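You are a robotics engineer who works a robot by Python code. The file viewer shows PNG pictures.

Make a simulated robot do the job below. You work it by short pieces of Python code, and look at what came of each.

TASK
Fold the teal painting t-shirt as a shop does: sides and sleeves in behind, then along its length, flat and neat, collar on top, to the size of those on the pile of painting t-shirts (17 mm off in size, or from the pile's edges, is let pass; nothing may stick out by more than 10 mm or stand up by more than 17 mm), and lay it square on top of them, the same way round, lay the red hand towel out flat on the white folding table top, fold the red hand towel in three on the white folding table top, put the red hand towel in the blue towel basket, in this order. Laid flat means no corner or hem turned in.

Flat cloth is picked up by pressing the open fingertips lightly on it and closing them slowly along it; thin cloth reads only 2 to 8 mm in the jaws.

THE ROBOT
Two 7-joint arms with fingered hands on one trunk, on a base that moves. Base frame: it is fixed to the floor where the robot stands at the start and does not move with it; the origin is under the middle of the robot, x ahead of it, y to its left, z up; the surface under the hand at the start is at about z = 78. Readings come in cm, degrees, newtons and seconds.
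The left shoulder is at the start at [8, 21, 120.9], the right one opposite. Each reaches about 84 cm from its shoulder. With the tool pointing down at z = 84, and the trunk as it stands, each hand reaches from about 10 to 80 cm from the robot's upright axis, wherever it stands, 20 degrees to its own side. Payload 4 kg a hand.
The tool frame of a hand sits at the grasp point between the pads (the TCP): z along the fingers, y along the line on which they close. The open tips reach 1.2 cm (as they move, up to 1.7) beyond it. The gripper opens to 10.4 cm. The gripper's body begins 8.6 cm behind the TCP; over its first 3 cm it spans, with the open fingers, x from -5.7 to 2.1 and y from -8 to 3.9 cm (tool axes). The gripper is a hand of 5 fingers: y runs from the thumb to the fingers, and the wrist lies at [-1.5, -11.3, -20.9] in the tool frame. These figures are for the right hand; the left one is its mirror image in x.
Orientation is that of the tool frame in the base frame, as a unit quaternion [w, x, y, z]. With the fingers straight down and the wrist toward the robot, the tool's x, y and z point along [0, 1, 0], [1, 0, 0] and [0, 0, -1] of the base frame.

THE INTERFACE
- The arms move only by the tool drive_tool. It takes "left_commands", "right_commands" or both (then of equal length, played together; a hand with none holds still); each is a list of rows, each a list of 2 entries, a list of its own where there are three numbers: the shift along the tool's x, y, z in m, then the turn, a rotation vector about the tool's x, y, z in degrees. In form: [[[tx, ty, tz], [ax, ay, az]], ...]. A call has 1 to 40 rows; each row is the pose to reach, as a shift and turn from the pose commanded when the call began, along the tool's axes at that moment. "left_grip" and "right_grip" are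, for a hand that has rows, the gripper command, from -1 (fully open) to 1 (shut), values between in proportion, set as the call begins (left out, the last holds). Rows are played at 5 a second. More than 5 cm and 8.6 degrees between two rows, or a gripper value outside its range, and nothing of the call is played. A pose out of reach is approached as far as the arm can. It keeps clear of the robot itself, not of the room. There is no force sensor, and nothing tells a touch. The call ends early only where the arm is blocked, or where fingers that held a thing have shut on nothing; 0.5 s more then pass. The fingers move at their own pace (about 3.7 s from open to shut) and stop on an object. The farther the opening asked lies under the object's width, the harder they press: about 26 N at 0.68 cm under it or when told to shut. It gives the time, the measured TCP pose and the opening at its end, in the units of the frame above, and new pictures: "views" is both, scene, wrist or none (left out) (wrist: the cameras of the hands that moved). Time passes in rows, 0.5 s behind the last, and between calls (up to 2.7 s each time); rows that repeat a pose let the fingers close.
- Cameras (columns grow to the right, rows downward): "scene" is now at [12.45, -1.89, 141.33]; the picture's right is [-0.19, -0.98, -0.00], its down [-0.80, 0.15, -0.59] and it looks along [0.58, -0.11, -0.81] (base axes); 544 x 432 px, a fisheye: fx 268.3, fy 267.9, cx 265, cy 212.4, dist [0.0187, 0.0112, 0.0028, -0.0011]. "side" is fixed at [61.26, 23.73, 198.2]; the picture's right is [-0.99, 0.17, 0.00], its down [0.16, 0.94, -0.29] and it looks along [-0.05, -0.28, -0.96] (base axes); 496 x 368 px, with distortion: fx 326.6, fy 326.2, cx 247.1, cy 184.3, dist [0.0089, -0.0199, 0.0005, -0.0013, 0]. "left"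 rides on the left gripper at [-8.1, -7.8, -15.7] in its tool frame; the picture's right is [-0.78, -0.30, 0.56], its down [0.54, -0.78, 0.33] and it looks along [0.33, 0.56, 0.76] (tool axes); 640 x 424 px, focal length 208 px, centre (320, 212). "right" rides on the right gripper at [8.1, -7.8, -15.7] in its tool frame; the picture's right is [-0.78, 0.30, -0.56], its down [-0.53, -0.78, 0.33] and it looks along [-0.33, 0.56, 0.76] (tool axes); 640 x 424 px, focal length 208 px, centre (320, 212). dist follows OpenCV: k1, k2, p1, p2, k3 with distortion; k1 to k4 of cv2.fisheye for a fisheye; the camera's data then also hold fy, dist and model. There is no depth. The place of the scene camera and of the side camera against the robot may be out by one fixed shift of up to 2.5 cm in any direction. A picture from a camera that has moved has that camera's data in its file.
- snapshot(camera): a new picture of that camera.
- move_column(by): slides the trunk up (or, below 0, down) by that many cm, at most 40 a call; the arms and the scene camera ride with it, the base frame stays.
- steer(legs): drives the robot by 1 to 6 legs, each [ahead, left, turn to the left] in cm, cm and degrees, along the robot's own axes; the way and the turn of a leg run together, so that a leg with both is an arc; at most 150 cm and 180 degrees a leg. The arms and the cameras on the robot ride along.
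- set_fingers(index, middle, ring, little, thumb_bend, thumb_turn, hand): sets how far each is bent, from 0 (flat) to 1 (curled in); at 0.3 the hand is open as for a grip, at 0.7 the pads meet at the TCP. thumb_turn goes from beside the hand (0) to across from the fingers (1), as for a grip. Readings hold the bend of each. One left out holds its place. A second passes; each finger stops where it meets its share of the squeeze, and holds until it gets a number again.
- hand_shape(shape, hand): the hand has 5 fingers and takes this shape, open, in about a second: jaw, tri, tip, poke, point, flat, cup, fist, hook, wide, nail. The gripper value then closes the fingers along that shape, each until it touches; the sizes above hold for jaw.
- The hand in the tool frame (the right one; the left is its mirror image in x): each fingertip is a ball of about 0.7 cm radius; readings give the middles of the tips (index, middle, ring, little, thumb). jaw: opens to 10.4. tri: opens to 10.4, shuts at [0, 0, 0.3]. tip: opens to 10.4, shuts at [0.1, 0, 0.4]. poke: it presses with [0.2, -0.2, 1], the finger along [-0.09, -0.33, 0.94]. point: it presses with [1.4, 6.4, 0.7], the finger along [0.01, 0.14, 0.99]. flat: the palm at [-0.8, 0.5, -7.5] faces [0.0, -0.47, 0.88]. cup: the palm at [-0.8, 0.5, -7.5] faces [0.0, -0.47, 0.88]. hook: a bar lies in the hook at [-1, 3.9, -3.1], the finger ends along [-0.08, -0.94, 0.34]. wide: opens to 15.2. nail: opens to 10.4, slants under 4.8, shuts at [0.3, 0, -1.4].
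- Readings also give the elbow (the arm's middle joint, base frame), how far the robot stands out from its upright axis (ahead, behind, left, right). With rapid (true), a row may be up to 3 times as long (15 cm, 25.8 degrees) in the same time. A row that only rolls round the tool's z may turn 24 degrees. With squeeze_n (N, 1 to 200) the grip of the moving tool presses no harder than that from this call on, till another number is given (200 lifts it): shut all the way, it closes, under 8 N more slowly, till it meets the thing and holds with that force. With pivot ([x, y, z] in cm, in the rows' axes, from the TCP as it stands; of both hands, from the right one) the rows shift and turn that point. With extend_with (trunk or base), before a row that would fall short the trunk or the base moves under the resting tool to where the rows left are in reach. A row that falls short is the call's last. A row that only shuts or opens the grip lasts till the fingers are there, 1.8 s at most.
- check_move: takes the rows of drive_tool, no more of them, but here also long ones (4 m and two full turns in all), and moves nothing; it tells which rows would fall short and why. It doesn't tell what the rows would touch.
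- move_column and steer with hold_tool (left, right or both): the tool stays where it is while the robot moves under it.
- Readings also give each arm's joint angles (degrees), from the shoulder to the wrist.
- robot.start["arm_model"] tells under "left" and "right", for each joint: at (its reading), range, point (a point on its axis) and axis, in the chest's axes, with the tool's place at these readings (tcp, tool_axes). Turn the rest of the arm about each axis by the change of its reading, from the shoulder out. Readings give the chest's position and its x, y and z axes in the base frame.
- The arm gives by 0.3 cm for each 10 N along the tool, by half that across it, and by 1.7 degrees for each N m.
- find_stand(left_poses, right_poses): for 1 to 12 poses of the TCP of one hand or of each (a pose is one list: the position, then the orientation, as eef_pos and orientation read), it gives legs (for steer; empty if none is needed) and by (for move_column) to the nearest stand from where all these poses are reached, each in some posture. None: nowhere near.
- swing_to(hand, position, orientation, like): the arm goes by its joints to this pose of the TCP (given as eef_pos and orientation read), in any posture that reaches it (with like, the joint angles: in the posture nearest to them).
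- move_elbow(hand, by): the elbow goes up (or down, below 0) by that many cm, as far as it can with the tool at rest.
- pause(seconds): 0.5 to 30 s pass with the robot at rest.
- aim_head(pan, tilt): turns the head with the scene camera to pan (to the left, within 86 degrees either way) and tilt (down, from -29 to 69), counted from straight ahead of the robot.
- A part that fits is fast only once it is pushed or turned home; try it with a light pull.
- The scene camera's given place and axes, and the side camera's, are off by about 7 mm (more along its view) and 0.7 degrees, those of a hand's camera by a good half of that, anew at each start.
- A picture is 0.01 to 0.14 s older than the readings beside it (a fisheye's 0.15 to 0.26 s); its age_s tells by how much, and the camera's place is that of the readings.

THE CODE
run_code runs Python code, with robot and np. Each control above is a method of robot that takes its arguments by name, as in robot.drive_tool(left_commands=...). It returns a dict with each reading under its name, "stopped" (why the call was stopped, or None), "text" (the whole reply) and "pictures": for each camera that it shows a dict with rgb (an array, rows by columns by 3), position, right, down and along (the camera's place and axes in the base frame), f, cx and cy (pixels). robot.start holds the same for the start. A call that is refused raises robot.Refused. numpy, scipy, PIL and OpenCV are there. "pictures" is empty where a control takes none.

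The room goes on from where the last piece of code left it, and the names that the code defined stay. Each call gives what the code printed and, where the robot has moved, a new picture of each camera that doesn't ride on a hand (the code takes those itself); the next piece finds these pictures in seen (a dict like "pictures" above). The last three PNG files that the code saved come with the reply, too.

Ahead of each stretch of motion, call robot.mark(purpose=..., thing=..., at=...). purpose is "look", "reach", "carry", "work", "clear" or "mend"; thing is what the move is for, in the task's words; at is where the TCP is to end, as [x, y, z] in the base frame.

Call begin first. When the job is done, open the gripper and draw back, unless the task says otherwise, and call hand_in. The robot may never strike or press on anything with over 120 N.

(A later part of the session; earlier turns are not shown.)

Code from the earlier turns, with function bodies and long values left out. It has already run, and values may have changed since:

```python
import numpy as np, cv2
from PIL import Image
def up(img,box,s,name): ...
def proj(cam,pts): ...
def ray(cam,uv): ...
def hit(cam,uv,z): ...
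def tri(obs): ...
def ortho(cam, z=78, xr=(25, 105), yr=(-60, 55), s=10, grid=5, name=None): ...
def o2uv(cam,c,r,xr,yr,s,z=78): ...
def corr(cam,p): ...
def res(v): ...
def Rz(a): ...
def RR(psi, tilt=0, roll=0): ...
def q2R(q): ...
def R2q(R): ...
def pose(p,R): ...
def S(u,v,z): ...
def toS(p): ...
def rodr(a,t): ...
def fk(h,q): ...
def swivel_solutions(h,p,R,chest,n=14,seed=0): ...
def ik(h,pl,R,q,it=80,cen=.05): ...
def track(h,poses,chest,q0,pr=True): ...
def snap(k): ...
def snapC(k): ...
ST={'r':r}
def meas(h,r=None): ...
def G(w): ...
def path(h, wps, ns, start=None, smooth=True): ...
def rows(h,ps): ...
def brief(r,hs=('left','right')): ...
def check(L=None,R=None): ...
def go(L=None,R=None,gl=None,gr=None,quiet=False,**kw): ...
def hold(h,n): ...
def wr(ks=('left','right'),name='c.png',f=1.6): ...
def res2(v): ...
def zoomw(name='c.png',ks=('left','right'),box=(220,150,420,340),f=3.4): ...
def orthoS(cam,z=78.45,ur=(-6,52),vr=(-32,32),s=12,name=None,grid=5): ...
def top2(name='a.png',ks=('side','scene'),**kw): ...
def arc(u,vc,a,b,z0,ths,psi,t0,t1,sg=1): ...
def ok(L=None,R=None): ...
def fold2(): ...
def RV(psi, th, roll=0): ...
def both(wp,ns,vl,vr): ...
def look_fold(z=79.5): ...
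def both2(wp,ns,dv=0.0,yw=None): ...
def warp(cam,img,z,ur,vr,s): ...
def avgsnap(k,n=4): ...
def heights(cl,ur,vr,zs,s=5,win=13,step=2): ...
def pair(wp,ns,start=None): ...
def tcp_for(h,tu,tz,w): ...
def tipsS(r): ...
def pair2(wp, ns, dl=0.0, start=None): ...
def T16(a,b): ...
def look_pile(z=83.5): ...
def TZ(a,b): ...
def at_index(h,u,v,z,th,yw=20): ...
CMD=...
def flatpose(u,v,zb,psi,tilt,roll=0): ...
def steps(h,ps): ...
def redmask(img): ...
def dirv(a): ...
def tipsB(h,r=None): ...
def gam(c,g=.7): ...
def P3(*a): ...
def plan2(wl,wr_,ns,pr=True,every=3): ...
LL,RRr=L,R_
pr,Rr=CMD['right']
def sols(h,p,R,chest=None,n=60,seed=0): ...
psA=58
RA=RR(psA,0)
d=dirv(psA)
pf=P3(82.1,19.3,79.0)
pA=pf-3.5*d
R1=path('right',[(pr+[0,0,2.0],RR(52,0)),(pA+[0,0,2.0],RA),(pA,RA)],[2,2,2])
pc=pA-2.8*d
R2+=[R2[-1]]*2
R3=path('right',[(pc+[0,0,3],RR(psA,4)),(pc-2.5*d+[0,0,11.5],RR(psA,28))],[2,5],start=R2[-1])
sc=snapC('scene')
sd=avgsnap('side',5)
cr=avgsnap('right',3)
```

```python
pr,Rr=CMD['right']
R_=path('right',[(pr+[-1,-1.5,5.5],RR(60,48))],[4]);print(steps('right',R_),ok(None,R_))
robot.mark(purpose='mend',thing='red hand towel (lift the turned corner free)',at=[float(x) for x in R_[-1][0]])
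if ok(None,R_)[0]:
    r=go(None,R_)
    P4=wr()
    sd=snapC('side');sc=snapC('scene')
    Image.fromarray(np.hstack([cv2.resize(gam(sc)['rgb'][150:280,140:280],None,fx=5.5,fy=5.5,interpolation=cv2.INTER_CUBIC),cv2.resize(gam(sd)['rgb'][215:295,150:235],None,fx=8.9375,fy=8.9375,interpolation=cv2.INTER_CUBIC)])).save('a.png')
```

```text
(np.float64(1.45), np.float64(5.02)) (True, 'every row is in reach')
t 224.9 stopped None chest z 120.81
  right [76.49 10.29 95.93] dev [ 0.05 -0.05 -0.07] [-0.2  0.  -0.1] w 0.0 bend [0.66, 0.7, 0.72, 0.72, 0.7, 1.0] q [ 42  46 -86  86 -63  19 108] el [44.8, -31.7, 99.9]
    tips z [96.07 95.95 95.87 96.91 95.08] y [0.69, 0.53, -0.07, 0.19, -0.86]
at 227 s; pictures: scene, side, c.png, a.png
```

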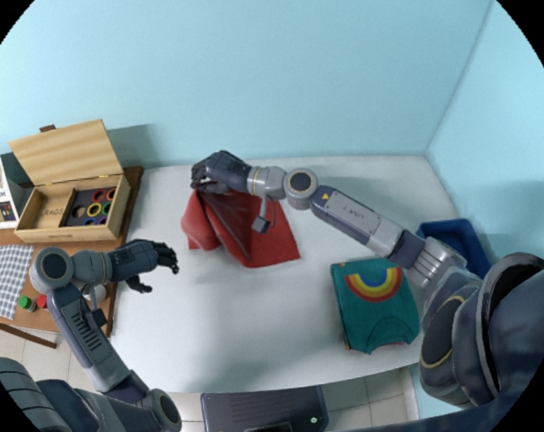

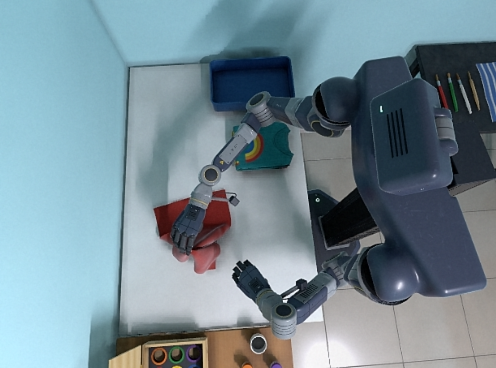

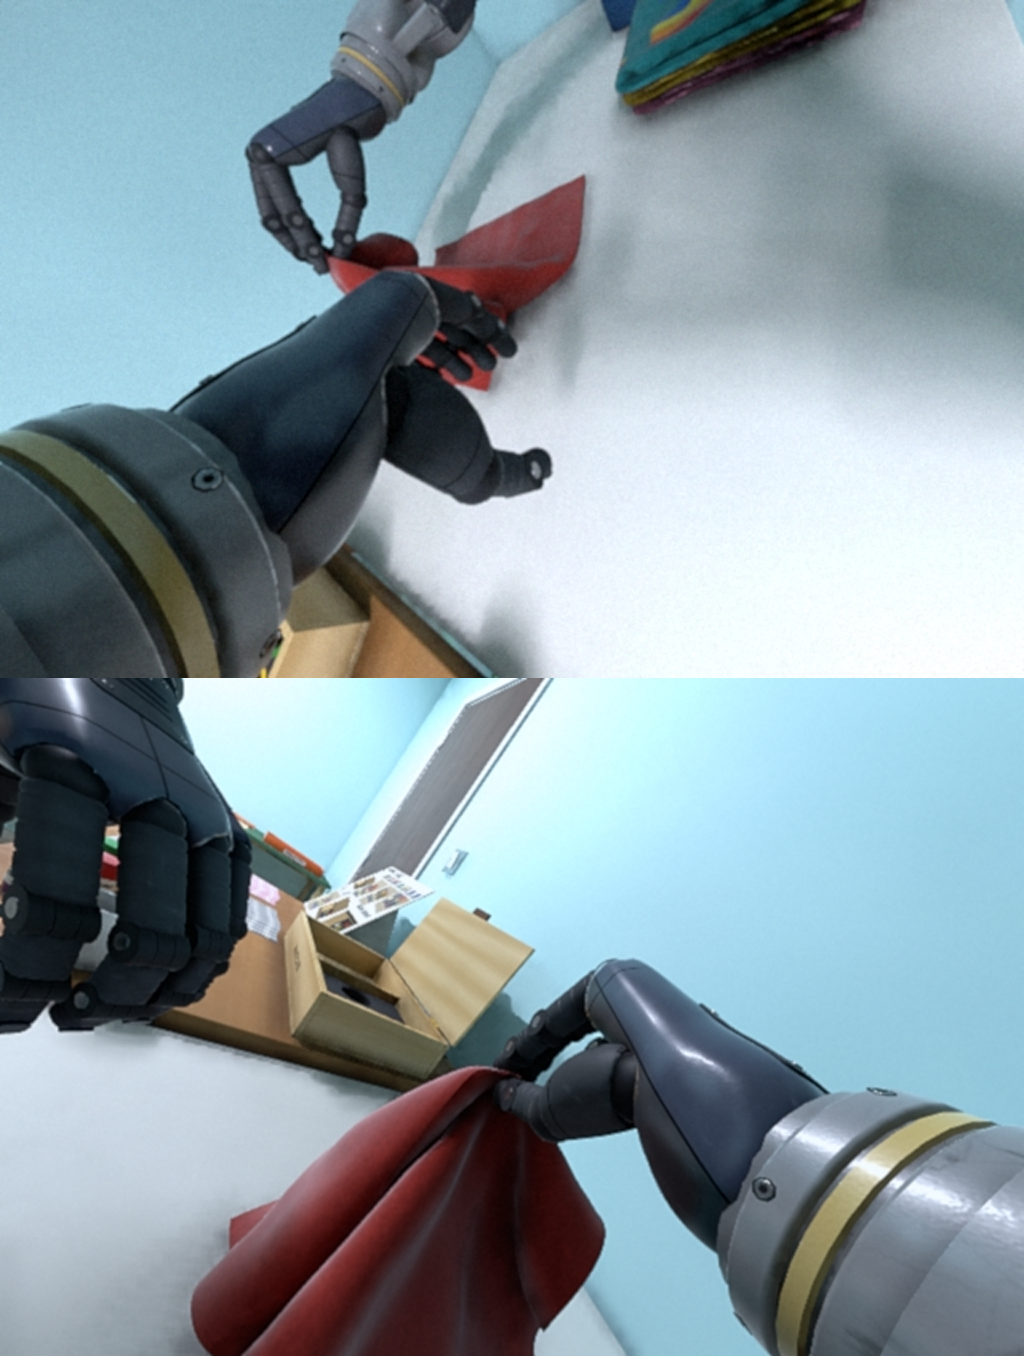

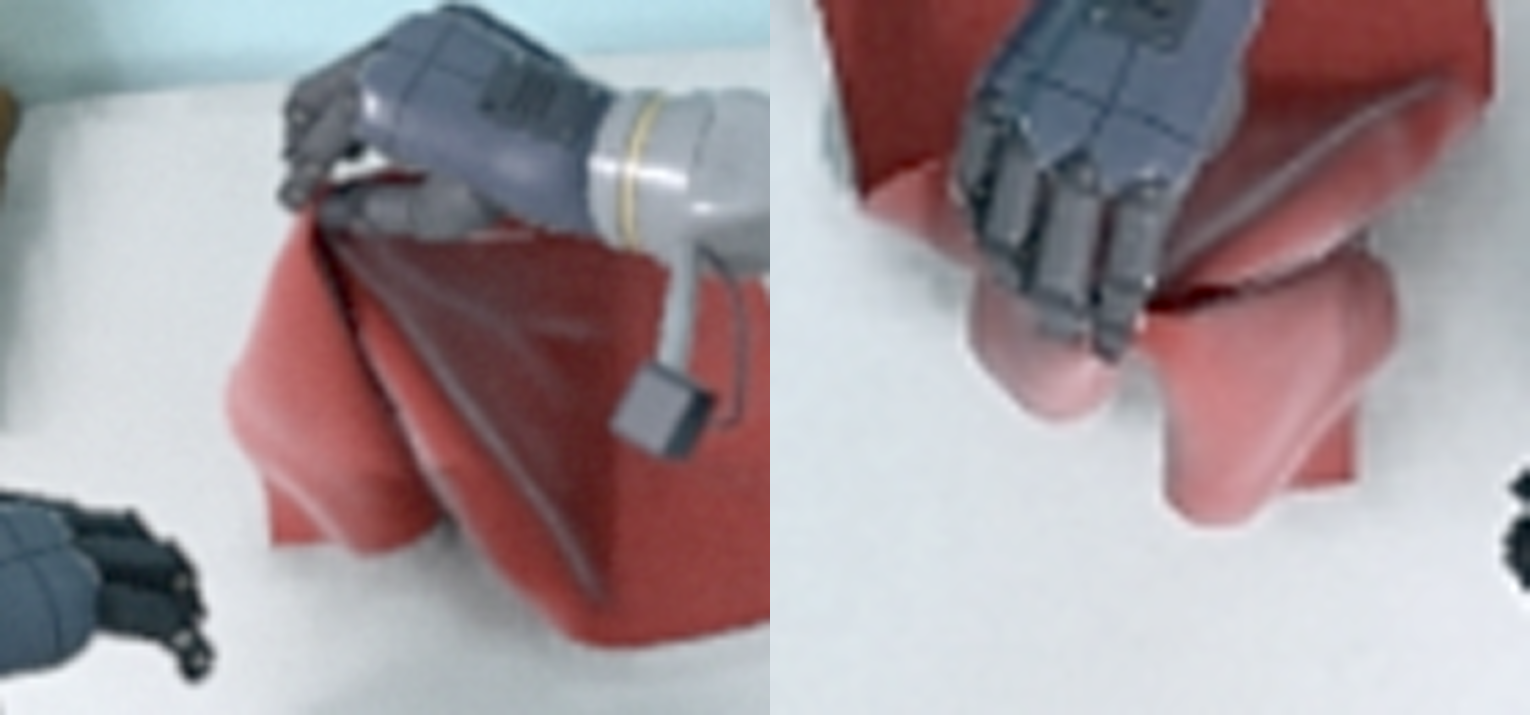

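```python
pr,Rr=CMD['right']
R_=path('right',[(P3(76.5,16,84.5),RR(62,14))],[6]);print(steps('right',R_),ok(None,R_))
robot.mark(purpose='mend',thing='red hand towel (set this end down)',at=[76.5,16,84.5])
R2=path('right',[(P3(76.5,16,85),RR(62,12)),(P3(73,10,92),RR(60,8)),(P3(65,-7,91),RR(58,0))],[3,3,6],start=R_[-1])
print(ok(None,R_+R2))
if ok(None,R_+R2)[0]:
    r=go(None,R_,quiet=True)
    robot.mark(purpose='reach',thing='red hand towel (near corner of its flat end)',at=[65,-7,91])
    r=go(None,R2,gr=G(5.6))
    P4=wr()
    sd=snapC('side');sc=snapC('scene')
    Image.fromarray(np.hstack([ortho(gam(c),78.4,(54,96),(-22,32),13,5) for c in (sd,sc)])).save('a.png')
```

```text
(np.float64(2.14), np.float64(5.68)) (True, 'every row is in reach')
(True, 'every row is in reach')
t 231.2 stopped None chest z 120.81
  right [71.32  6.66 91.89] dev [ 6.32 13.66  0.89] [ 5.2 -3.   1.6] w 5.57 bend [0.49, 0.49, 0.49, 0.48, 0.48, 1.0] q [  16  112 -137   94  -38    2  154] el [56.2, -24.3, 133.4]
    tips z [91.97 91.89 92.32 93.46 91.23] y [3.53, 3.47, 3.64, 3.78, -3.54]
at 231 s; pictures: scene, side, c.png, a.png
```

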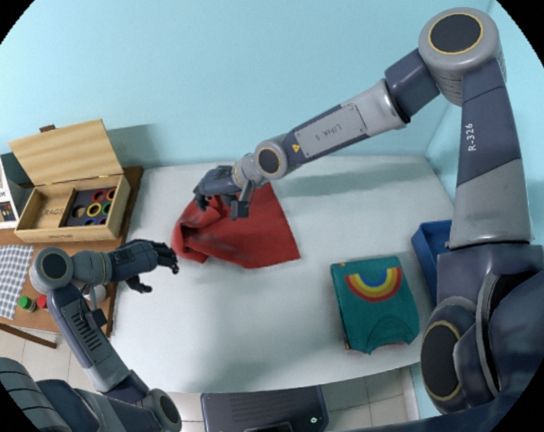

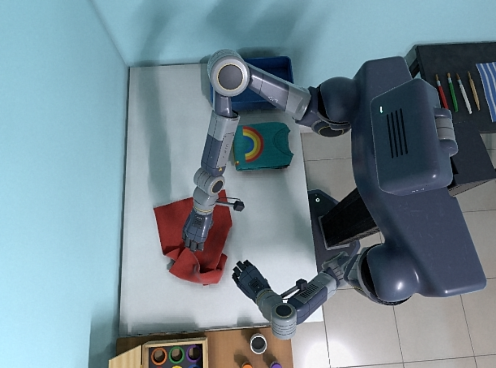

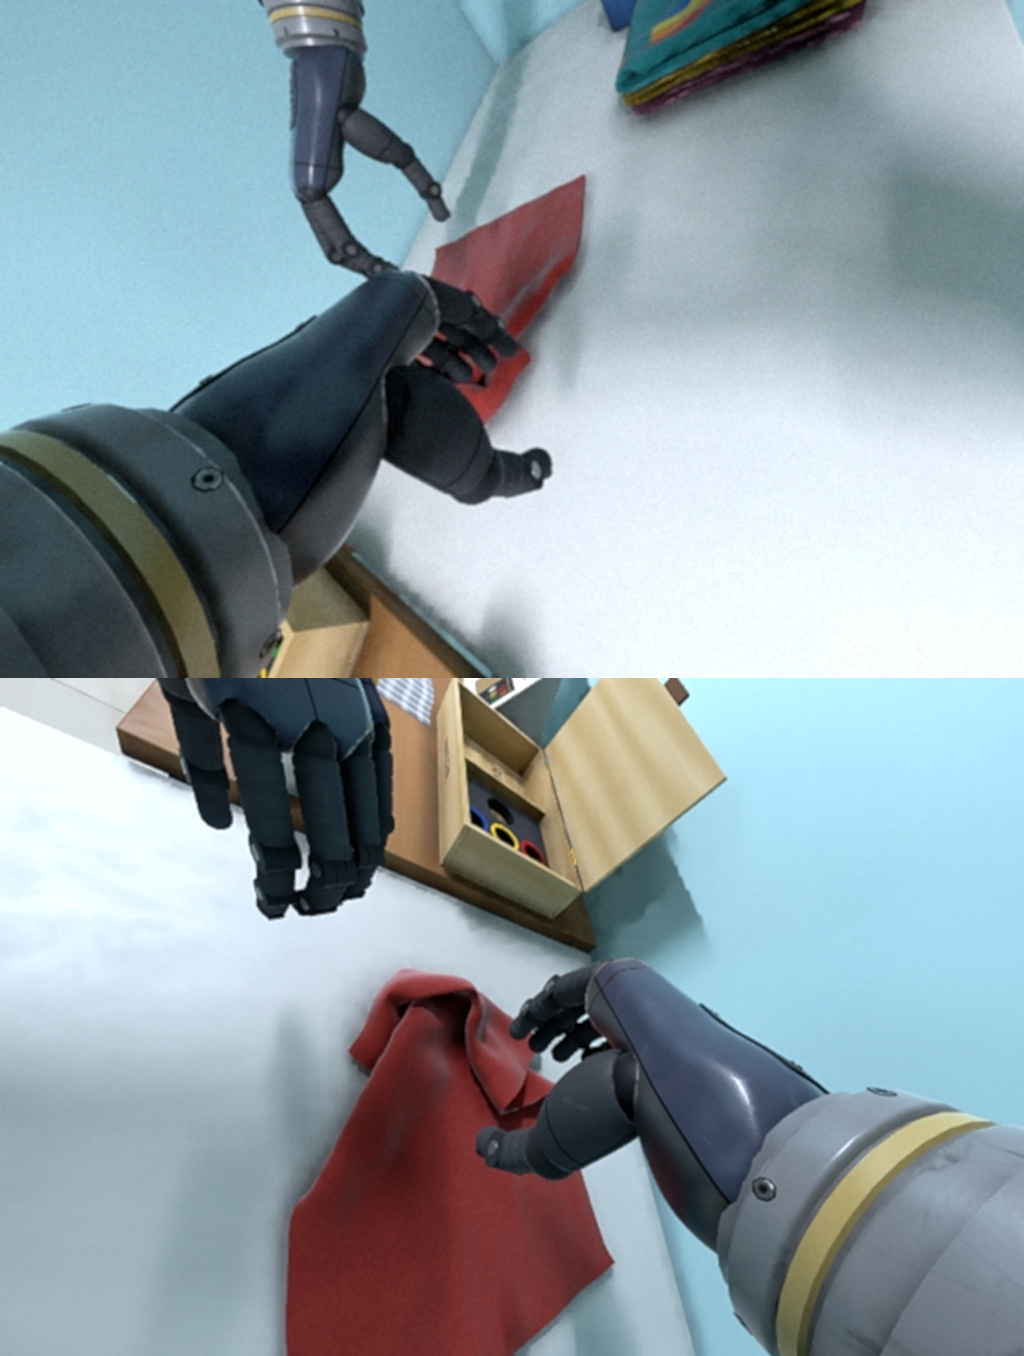

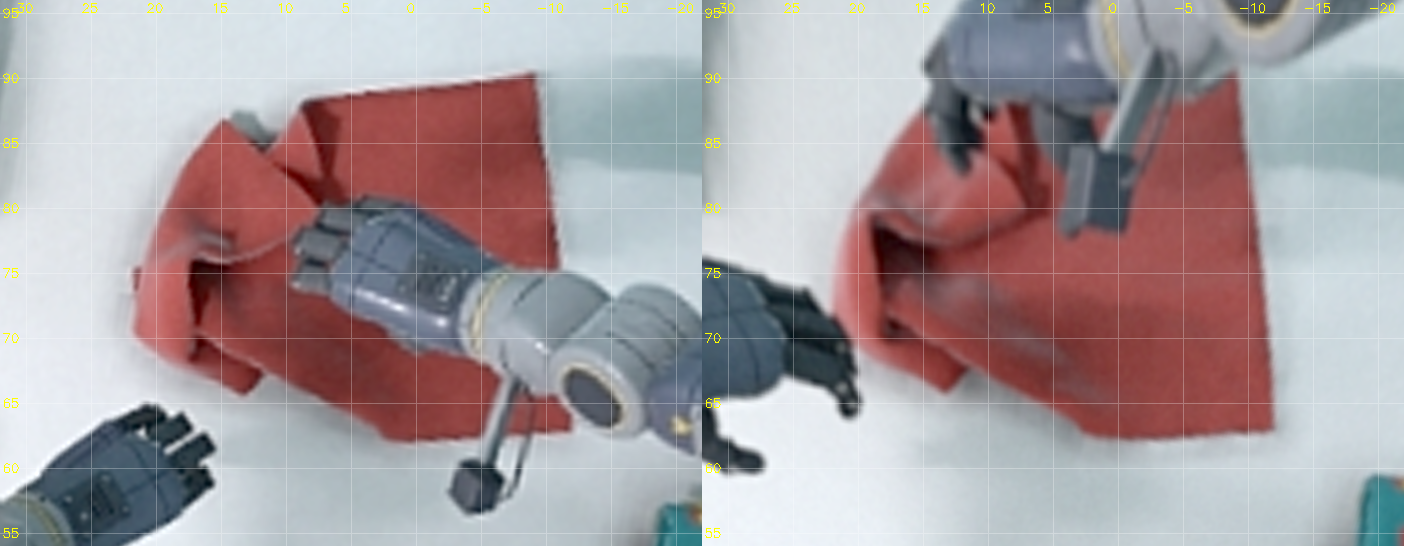

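```python
print(ST['r']['text'][:900])
print([np.round(p,1) for p,R in R2])
C_=P3(62.9,-12.0,0);D_=P3(90.3,-9.2,0)
for ps in (50,):
    print(ps);sols('right',P3(66,-8,79.3),RR(ps,0),n=14)
print('hang');sols('right',P3(67,28,121),RR(45,35),n=14)
print('left D');sols('left',P3(86,-5,79.3),RR(-39,0),n=10)
```

```text
time: 231.2
left_eef_pos: [57.96, 20.9, 89.06]
left_orientation: [0.068, 0.964, 0.258, 0.016]
left_grip_width: 5.57
left_shape: jaw
left_bend: [0.48, 0.48, 0.48, 0.49, 0.49, 1.0]
left_fingertips: [[-0.55, 3.42, 0.35], [1.12, 3.49, 0.48], [2.83, 3.6, -0.01], [4.22, 3.67, -1.32], [-0.02, -3.59, 0.2]]
left_joint angles: [-42.1, 4.0, 62.9, 120.0, 43.4, -107.6, -62.3]
left_elbow: [29.6, 24.1, 90.8]
right_eef_pos: [71.32, 6.66, 91.89]
right_orientation: [0.013, 0.262, 0.964, 0.051]
right_grip_width: 5.57
right_shape: jaw
right_bend: [0.49, 0.49, 0.49, 0.48, 0.48, 1.0]
right_fingertips: [[0.6, 3.53, 0.29], [-1.09, 3.47, 0.36], [-2.78, 3.64, -0.05], [-4.21, 3.78, -1.19], [0.02, -3.54, 0.29]]
right_joint angles: [15.5, 111.9, -137.0, 94.2, -38.1, 2.4, 154.1]
right_elbow: [56.2, -24.3, 133.4]
right hand out of reach, approached as far as the arm can: row 8 (row 8: the arm would meet the robot's bo
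[array([76.5, 16. , 84.6]), array([76.5, 16. , 84.7]), array([76.5, 16. , 85. ]), array([75.9, 15. , 87. ]), array([74.5, 12.6, 90.3]), array([73., 10., 92.]), array([71.8,  7.6, 92. ]), array([70.5,  5.1, 92. ]), array([69.2,  2.3, 91.9]), array([67.8, -0.6, 91.7]), array([66.4, -3.7, 91.4]), array([65., -7., 91.])]
50
[   4    6    0   98 -151   82  128] [ 31. -16.  91.] 13
[   1    6    4   98 -151   82  128] [ 31. -16.  91.] 13
[   0    6    4   98 -151   82  127] [ 31. -16.  91.] 13
[  8   6  -4  98  30 -81 -52] [ 31. -16.  91.] 34
[-26   7  33  98  27 -83 -55] [ 32. -14.  91.] 32
[ 70  39 -97  98  52 -57 -23] [ 35. -34.  98.] 37
[  45   86 -134   98 -132   12 -144] [ 50. -38. 120.] 13
[  41   90 -139   98   30   -9   60] [ 52. -36. 122.] 8
hang
[-70  63  26  95 -18 -79 -15] [ 38.   9. 106.] 36
[-81  70  42  95 -27 -74 -27] [ 33.  12. 109.] 26
[-10  80 -57  95  28 -74  45] [ 59. -12. 115.] 41
[ -7  86 -63  95  32 -70  51] [ 60. -14. 118.] 38
[  -1  103  -79   95 -138   59 -112] [ 59. -17. 127.] 21
[  -1  103  -80   95 -138   59 -112] [ 59. -17. 128.] 21
left D
[-25  54  -3  29  13 -47 -17] [ 51.  17. 102.] 27
[-22  55 -14  29  20 -47 -14] [ 52.  18. 102.] 27
[-39  62  63  29 -32 -45 -37] [ 49.   9. 106.] 27
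[-10  65 -79  29  67 -37   1] [ 57.  23. 108.] 27
[-41  66  80  29 -45 -42 -42] [ 49.   7. 108.] 27
at 231 s; pictures: none, as the robot has not moved
```

```python
print(ST['r']['text'][830:1400])
CMD={h:meas(h) if h=='right' else CMD[h] for h in('left','right')}
ch=np.array(ST['r']['chest position']);q0=np.array(ST['r']['right_joint angles'])
ph,Rh=P3(66,-8,91),RR(50,0)
def simswing(h,q0,q1,n=10):
    for t in np.linspace(0,1,n+1):
        q=q0+(q1-q0)*t;p,R,pts,_=fk(h,q);sg=1 if h=='right' else -1
        print('%.1f'%t,'tcp',(p+ch).round(0),'z-axis',R[:,2].round(1),'cam',(p+ch+R@[sg*8.1,-7.8,-15.7]).round(0),'wrist',(pts[5]+ch).round(0),'elbow',(pts[3]+ch).round(0))
for seed in ([70,50,-97,110,60,-60,-20],[55,75,-115,110,80,-30,10]):
    q1,e=ik('right',ph-ch,Rh,seed,cen=0);print(np.round(q1),e);simswing('right',q0,q1,6)
```

```text
as far as the arm can: row 8 (row 8: the arm would meet the robot's body; short by 1.8 cm and 1.0 degrees)
right joints allow a turn about the tool's z of: [0.0, -350.0]
trunk travel left (down, up): [-58.3, 25.7]
robot x, y, heading: [22.17, 5.12, 0.6]
stands out: [56.0, 27.0, 34.0, 37.0]
chest position: [22.33, 5.16, 120.81]
chest axes: [[1.0, 0.0066, -0.0023], [-0.0066, 1.0, -0.0002], [0.0023, 0.0002, 1.0]]
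head pan, tilt: [-10.7, 54.0]
[ 62.  54. -86. 110.  62. -68.  -8.] 1.7366351263120996e-14
0.0 tcp [71.  6. 92.] z-axis [ 0.1  0.1 -1. ] cam [ 59.   3. 107.] wrist [ 65.  -6. 112.] elbow [ 56. -24. 133.]
0.2 tcp [73.  9. 93.] z-axis [ 0.2  0.3 -0.9] cam [ 59.   3. 106.] wrist [ 64.  -7. 109.] elbow [ 56. -29. 129.]
0.3 tcp [76.  7. 94.] z-axis [ 0.3  0.3 -0.9] cam [ 60.   3. 105.] wrist [ 63.  -8. 108.] elbow [ 55. -33. 123.]
0.5 tcp [77.  2. 94.] z-axis [ 0.4  0.1 -0.9] cam [ 61.   1. 104.] wrist [ 62.  -9. 109.] elbow [ 52. -36. 118.]
0.7 tcp [76. -4. 92.] z-axis [ 0.3  0.  -1. ] cam [ 61.  -1. 104.] wrist [ 61. -11. 109.] elbow [ 48. -38. 113.]
0.8 tcp [71. -7. 90.] z-axis [ 0.1 -0.1 -1. ] cam [ 58.  -4. 105.] wrist [ 61. -14. 111.] elbow [ 44. -39. 108.]
1.0 tcp [66. -8. 91.] z-axis [ 0. -0. -1.] cam [ 55.  -9. 107.] wrist [ 60. -18. 112.] elbow [ 40. -38. 103.]
[  58.   88. -109.  110.   78.  -36.    6.] 1.8930700294337182e-14
0.0 tcp [71.  6. 92.] z-axis [ 0.1  0.1 -1. ] cam [ 59.   3. 107.] wrist [ 65.  -6. 112.] elbow [ 56. -24. 133.]
0.2 tcp [72.  6. 93.] z-axis [ 0.1  0.2 -1. ] cam [ 59.   1. 106.] wrist [ 65.  -8. 111.] elbow [ 55. -28. 131.]
0.3 tcp [74.  4. 93.] z-axis [ 0.2  0.2 -1. ] cam [ 60.  -0. 106.] wrist [ 64. -10. 110.] elbow [ 54. -31. 129.]
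0.5 tcp [75. -0. 93.] z-axis [ 0.3  0.1 -1. ] cam [ 60.  -2. 105.] wrist [ 63. -12. 110.] elbow [ 53. -34. 127.]
0.7 tcp [73. -4. 92.] z-axis [ 0.2  0.  -1. ] cam [ 59.  -4. 105.] wrist [ 62. -14. 111.] elbow [ 50. -37. 125.]
0.8 tcp [70. -7. 91.] z-axis [ 0.1 -0.  -1. ] cam [ 57.  -6. 105.] wrist [ 61. -16. 111.] elbow [ 48. -40. 123.]
1.0 tcp [66. -8. 91.] z-axis [ 0. -0. -1.] cam [ 55.  -9. 107.] wrist [ 60. -18. 112.] elbow [ 45. -42. 121.]
at 231 s; pictures: none, as the robot has not moved
```

```python
robot.mark(purpose='reach',thing='red hand towel (near corner of its flat end)',at=[66,-8,91])
ph=P3(65.5,-9,90);Rh=RR(50,0)
r=robot.swing_to(hand='right',position=[float(x) for x in ph],orientation=R2q(Rh),like=[62,50,-84,106,60,-68,-10]);ST['r']=r
CMD['right']=(ph,Rh);brief(r,['right'])
sd=avgsnap('side',2);sc=avgsnap('scene',2);cr=snapC('right');cl=snapC('left')
o=[ortho(gam(c),78.4,(58,72),(-16,-2),28,2) for c in (sd,sc,cr,cl)]
o2=[ortho(gam(c),78.4,(80,94),(-14,0),28,2) for c in (sd,sc,cr,cl)]
Image.fromarray(np.vstack([np.hstack(o),np.hstack(o2)])).save('a.png')
```

```text
t 235.0 stopped None chest z 120.74
  right [65.47 -9.02 90.03] dev [-0.03 -0.02  0.03] [ 0.2  0.2 -0.1] w 5.57 bend [0.49, 0.49, 0.49, 0.48, 0.48, 1.0] q [ 66  47 -84 111  59 -73 -13] el [37.5, -36.5, 100.2]
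    tips z [89.74 89.67 90.07 91.2  89.74] y [3.53, 3.47, 3.64, 3.78, -3.54]
at 235 s; pictures: scene, side, a.png
```

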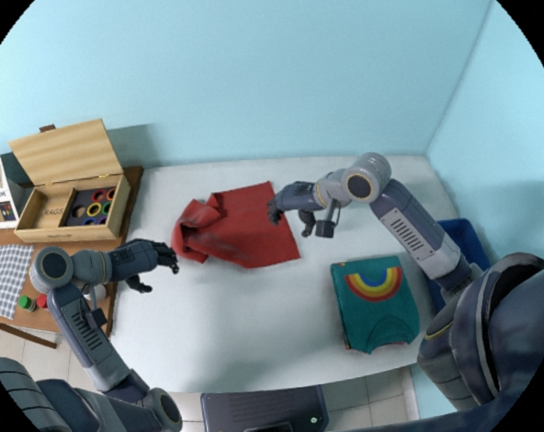

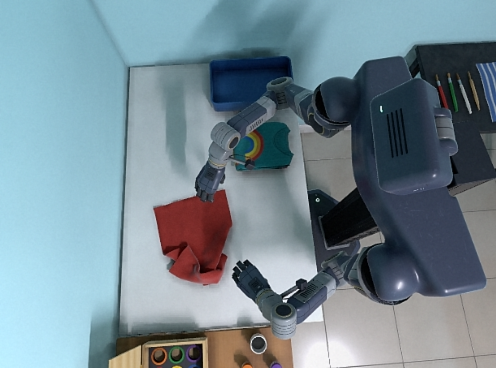

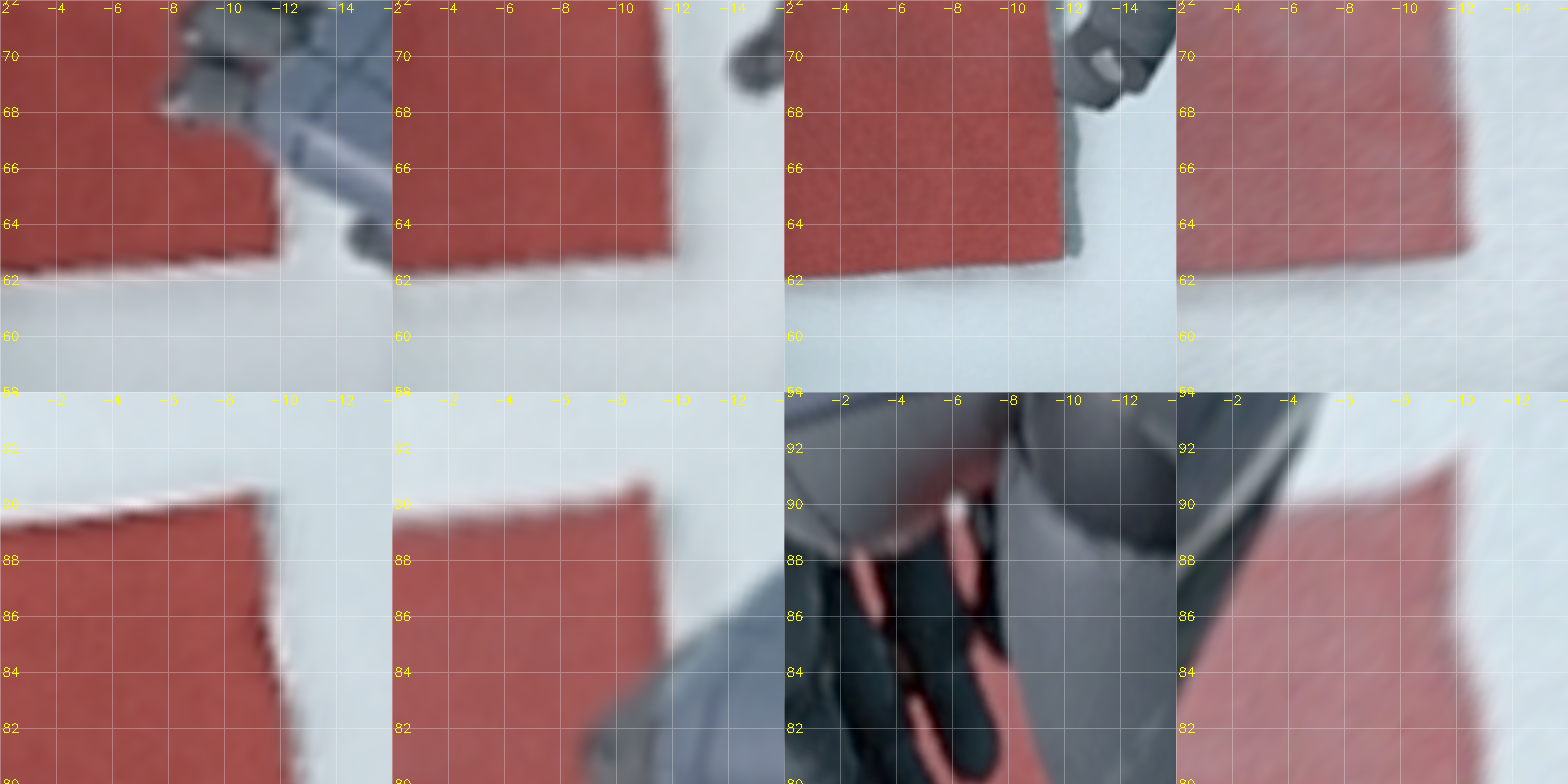

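```python
C_=P3(62.8,-11.95,0);D_=P3(90.3,-9.1,0);w=5.6
RC=RR(49,0);dC=dirv(49);pC=C_+(1.7+3.55)*dC;pC[2]=79.0
RD=RR(-38,0);dD=dirv(-38);pD=D_-(2.4+3.5)*dD-0.27*RD[:,0];pD[2]=79.0
L,R_=plan2([(P3(74,10,90),RR(-46,4)),(pD+[-.5,.5,4],RD),(pD,RD)],[(ph+[.2,.2,-3],RC),(pC+[0,0,3.5],RC),(pC,RC)],[5,6,3],every=0)
L2=path('left',[(pD-w/2*dD,RD)],[9],start=L[-1]);L2+=[L2[-1]]*3
R2=path('right',[(pC+w/2*dC,RC)],[9],start=R_[-1]);R2+=[R2[-1]]*3
print(ok(L+L2,R_+R2))
if ok(L+L2,R_+R2)[0]:
    robot.mark(purpose='reach',thing='red hand towel (both corners of its flat end)',at=[float(x) for x in pD])
    r=go(L,R_);print(tipsB('left'),tipsB('right'))
    Pa=snap('left');Pb=snap('right')
    Image.fromarray(np.vstack([cv2.resize(gam(c)['rgb'][170:340,200:440],None,fx=4,fy=4,interpolation=cv2.INTER_CUBIC) for c in (Pa,Pb)])).save('a.png')
```

```text
(np.float64(4.3), np.float64(2.91)) (np.float64(1.28), np.float64(0.2)) (True, 'every row is in reach')
sep [28.2 25.8 23.7 22.1 20.8 19.5 18.3 17.8 18.  18.5 19.  19.2 19.3 19.4]
(True, 'every row is in reach')
t 238.4 stopped None chest z 120.75
  left [85.53 -5.95 79.45] dev [ 0.05 -0.27  0.45] [-0.2 -0.4 -0. ] w 5.57 bend [0.49, 0.49, 0.48, 0.49, 0.49, 1.0] q [-37  56  38  30 -15 -47 -27] el [48.6, 10.8, 102.9]
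    tips z [79.12 79.   79.49 80.8  79.22] y [3.42, 3.49, 3.6, 3.67, -3.59]
  right [66.16 -8.   79.39] dev [-0.08 -0.01  0.39] [ 0.1 -0.3  0.1] w 5.57 bend [0.49, 0.49, 0.49, 0.48, 0.49, 1.0] q [ 71  36 -96  99  50 -59 -23] el [34.3, -33.3, 96.6]
    tips z [79.12 79.14 79.47 80.61 79.12] y [3.53, 3.42, 3.64, 3.78, -3.74]
[[87.9 -8.5 79.1]
 [89.  -7.2 79. ]
 [90.1 -5.9 79.5]
 [91.  -4.9 80.8]
 [82.7 -3.8 79.2]] [[ 68.   -4.9  79.1]
 [ 69.2  -6.1  79.1]
 [ 70.6  -7.1  79.5]
 [ 71.8  -7.9  80.6]
 [ 63.7 -10.8  79.1]]
at 238 s; pictures: scene, side, a.png
```

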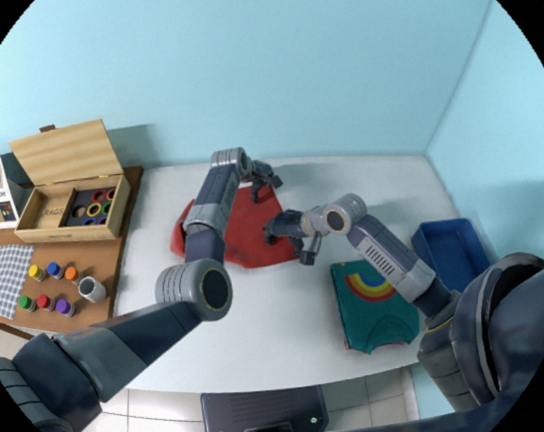

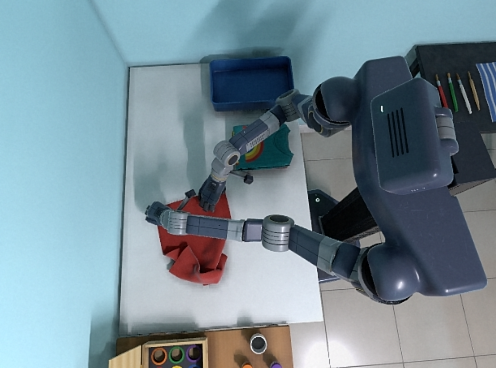

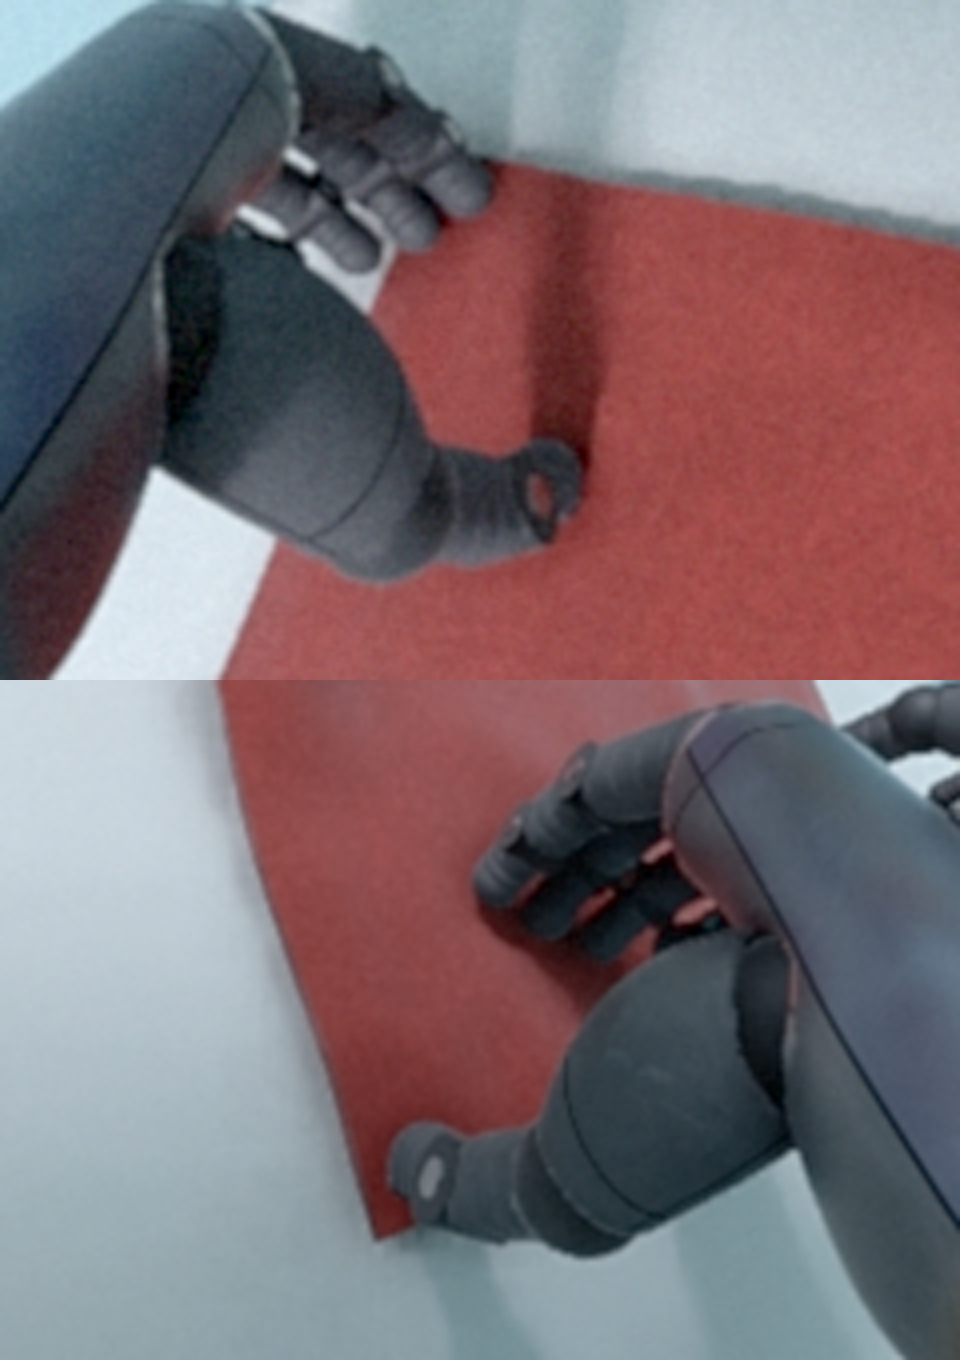

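```python
r=go(L2,R2,gl=1,gr=1)
Pa=snap('left');Pb=snap('right')
Image.fromarray(np.vstack([cv2.resize(gam(c)['rgb'][170:340,200:440],None,fx=4,fy=4,interpolation=cv2.INTER_CUBIC) for c in (Pa,Pb)])).save('a.png')
```

```text
t 241.3 stopped None chest z 120.76
  left [83.37 -4.17 79.51] dev [ 0.09 -0.21  0.51] [-0.2 -0.4 -0. ] w 0.0 bend [0.68, 0.71, 0.72, 0.72, 0.7, 1.0] q [-41  50  39  43 -11 -53 -29] el [45.9, 11.0, 100.3]
    tips z [79.1  79.26 79.52 80.78 79.14] y [0.48, 0.25, -0.02, 0.24, -1.09]
  right [68.06 -5.88 79.42] dev [-0.02 -0.01  0.42] [-0.1 -0.2  0.1] w 0.0 bend [0.7, 0.71, 0.72, 0.72, 0.68, 1.0] q [ 61  37 -91  95  48 -58 -19] el [37.3, -32.7, 96.9]
    tips z [78.94 79.04 79.46 80.67 79.11] y [0.23, 0.19, -0.13, 0.19, -1.12]
at 241 s; pictures: scene, side, a.png
```

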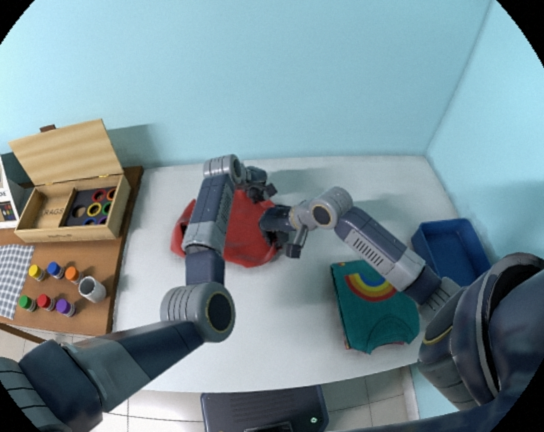

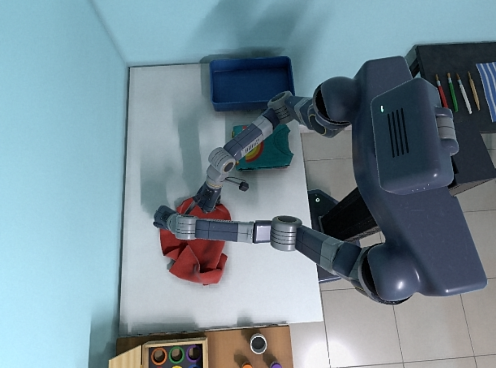

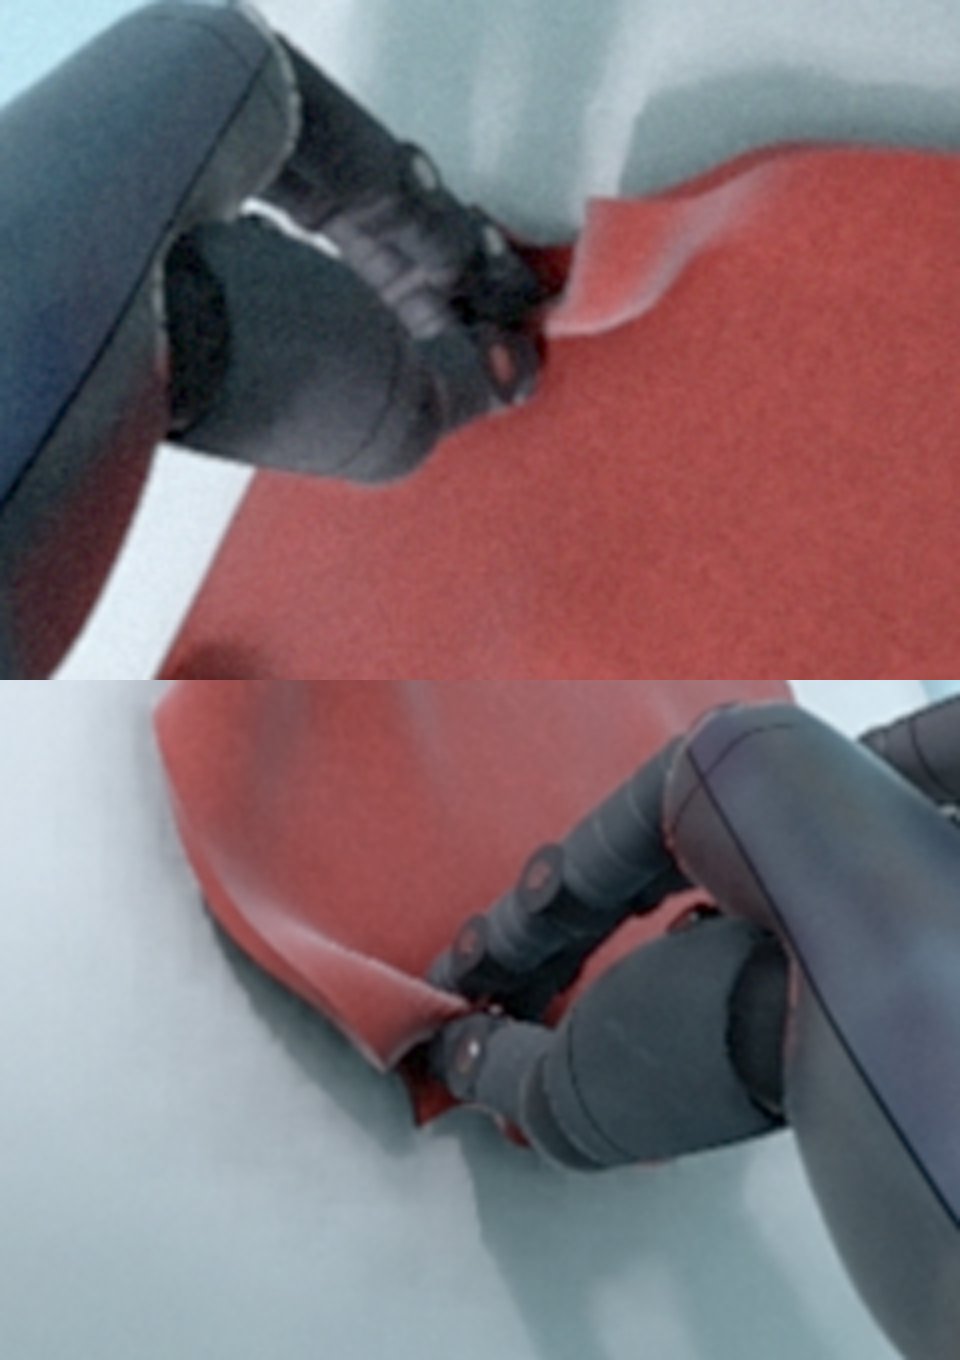

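```python
def handpts(h,p,R):
    sg=1 if h=='right' else -1;P=[]
    for t in np.linspace(0,1,8):
        for x in (1.2,-1.7,-4.6):
            P.append(np.array([sg*x,3.0,-7.5])*(1-t)+np.array([sg*(x+1.7)*.6-sg*1.5,-9,-19])*t)
            P.append(np.array([sg*x,3.0,-7.5])*(1-t)+np.array([sg*x,1.5,0])*t)
    return p+np.array(P)@R.T
def camp(h,p,R): return p+R@[(8.1 if h=='right' else -8.1),-7.8,-15.7]
def clear(L,R_):
    a=[np.linalg.norm(handpts('right',*r_)-camp('left',*l_),axis=1).min() for l_,r_ in zip(L,R_)]
    b=[np.linalg.norm(handpts('left',*l_)-camp('right',*r_),axis=1).min() for l_,r_ in zip(L,R_)]
    print('camL-handR',np.round(a,1));print('camR-handL',np.round(b,1))
clear(LL,RRr)
pl,_=CMD['left'];pr,_=CMD['right']
L,R_=plan2([(pl+[-.2,.3,3],RR(-42,2)),(P3(82.8,3,92),RR(-52,12)),(P3(82.3,27,122),RR(-58,34))],
           [(pr+[-.2,.5,3],RR(49,2)),(P3(67.4,2,92),RR(47,10)),(P3(66.8,27,122),RR(42,34))],[2,4,11],every=4)
clear(L,R_)
```

```text
camL-handR [28.8 28.7 28.6 28.6 28.4 28.3 28.2 27.8 27.5 27.1 26.8 26.4 26.  25.6
 25.3 24.9 24.5 24.1 23.8 23.4 23.1 22.9 22.7 22.6 22.4 22.2]
camR-handL [8.1 8.1 8.  8.  7.9 7.8 7.7 7.4 7.1 6.8 6.5 6.3 6.1 6.  6.  6.  6.1 6.3
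 6.5 6.6 6.6 6.6 6.6 6.6 6.5 6.5]
(np.float64(3.83), np.float64(3.53)) (np.float64(3.85), np.float64(2.23)) (True, 'every row is in reach')
sep [15.3 15.3 15.3 15.4 15.4 15.4 15.4 15.5 15.5 15.5 15.5 15.5 15.5 15.5
 15.5 15.5 15.5]
l [83. -1. 87.] err 0.0 [-39  47  38  60   3 -67 -45] elbow [45. 12. 99.] margin 48@6
l [83.  7. 97.] err 0.0 [-22  46  25  76  23 -85 -49] elbow [48. 18. 99.] margin 29@6
l [ 82.  15. 108.] err 0.0 [ 19  54 -19  80  62 -83 -36] elbow [ 52.  34. 102.] margin 31@6
l [ 82.  24. 119.] err 0.0 [ 41  73 -35  70  96 -79 -39] elbow [ 51.  46. 110.] margin 35@6
r [68. -2. 87.] err 0.0 [ 56  32 -80 105  44 -66 -15] elbow [ 37. -30.  95.] margin 41@4
r [67.  6. 97.] err 0.0 [ 37  45 -73 114  39 -68  14] elbow [ 46. -30.  99.] margin 33@4
r [ 67.  15. 108.] err 0.0 [ 17  67 -69 113  36 -70  40] elbow [ 56. -26. 109.] margin 34@4
r [ 67.  24. 119.] err 0.0 [ -3  83 -61 100  32 -76  50] elbow [ 60. -16. 116.] margin 39@6
camL-handR [6.1 6.2 6.5 6.7 6.7 6.7 6.6 6.5 6.6 6.7 6.9 7.2 7.5 7.9 8.3 8.7 9. ]
camR-handL [21.3 21.7 22.2 22.9 23.6 24.3 24.8 25.3 25.8 26.2 26.7 27.1 27.5 27.9
 28.3 28.7 29. ]
at 241 s; pictures: scene, side
```

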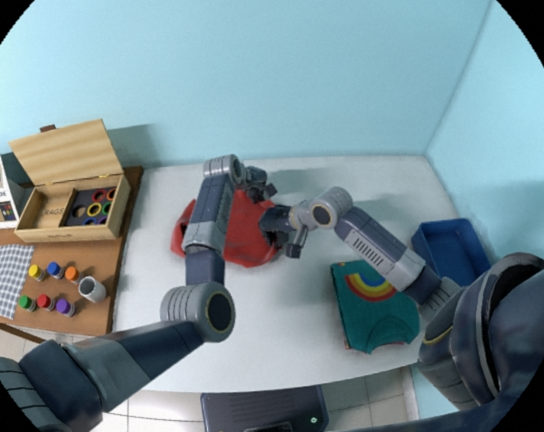

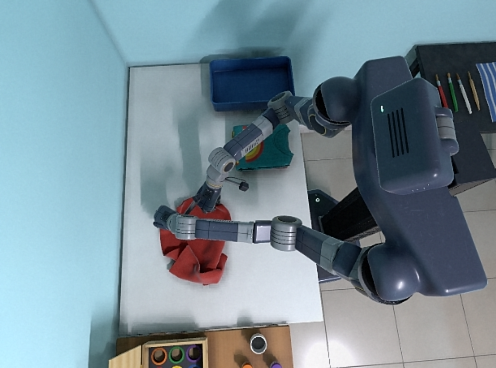

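```python
robot.mark(purpose='mend',thing='red hand towel (lift it to hang free again)',at=[74.5,27,122])
r=go(L,R_)
P4=wr()
sd=snapC('side');sc=snapC('scene')
Image.fromarray(np.hstack([cv2.resize(gam(sc)['rgb'][40:300,60:260],None,fx=3,fy=3,interpolation=cv2.INTER_CUBIC),cv2.resize(gam(sd)['rgb'][238:368,110:270],None,fx=6,fy=6,interpolation=cv2.INTER_CUBIC)])).save('a.png')
```

```text
t 246.1 stopped None chest z 120.8
  left [ 82.27  27.05 122.  ] dev [-0.03  0.05  0.  ] [-0.3  0.1 -0. ] w 0.0 bend [0.66, 0.73, 0.72, 0.72, 0.71, 1.0] q [   5   78   36   67   38 -116  -54] el [58.9, 27.7, 112.9]
    tips z [121.93 121.82 121.99 123.16 121.5 ] y [0.66, -0.13, -0.02, 0.24, -0.61]
  right [ 66.77  27.13 121.97] dev [-0.03  0.13 -0.03] [ 0.1 -0.1 -0. ] w 0.0 bend [0.69, 0.7, 0.72, 0.72, 0.69, 1.0] q [-13  80 -53  96  25 -81  45] el [59.1, -10.7, 114.5]
    tips z [121.83 121.73 121.92 123.09 121.21] y [0.28, 0.35, -0.13, 0.19, -0.97]
at 248 s; pictures: scene, side, c.png, a.png
```

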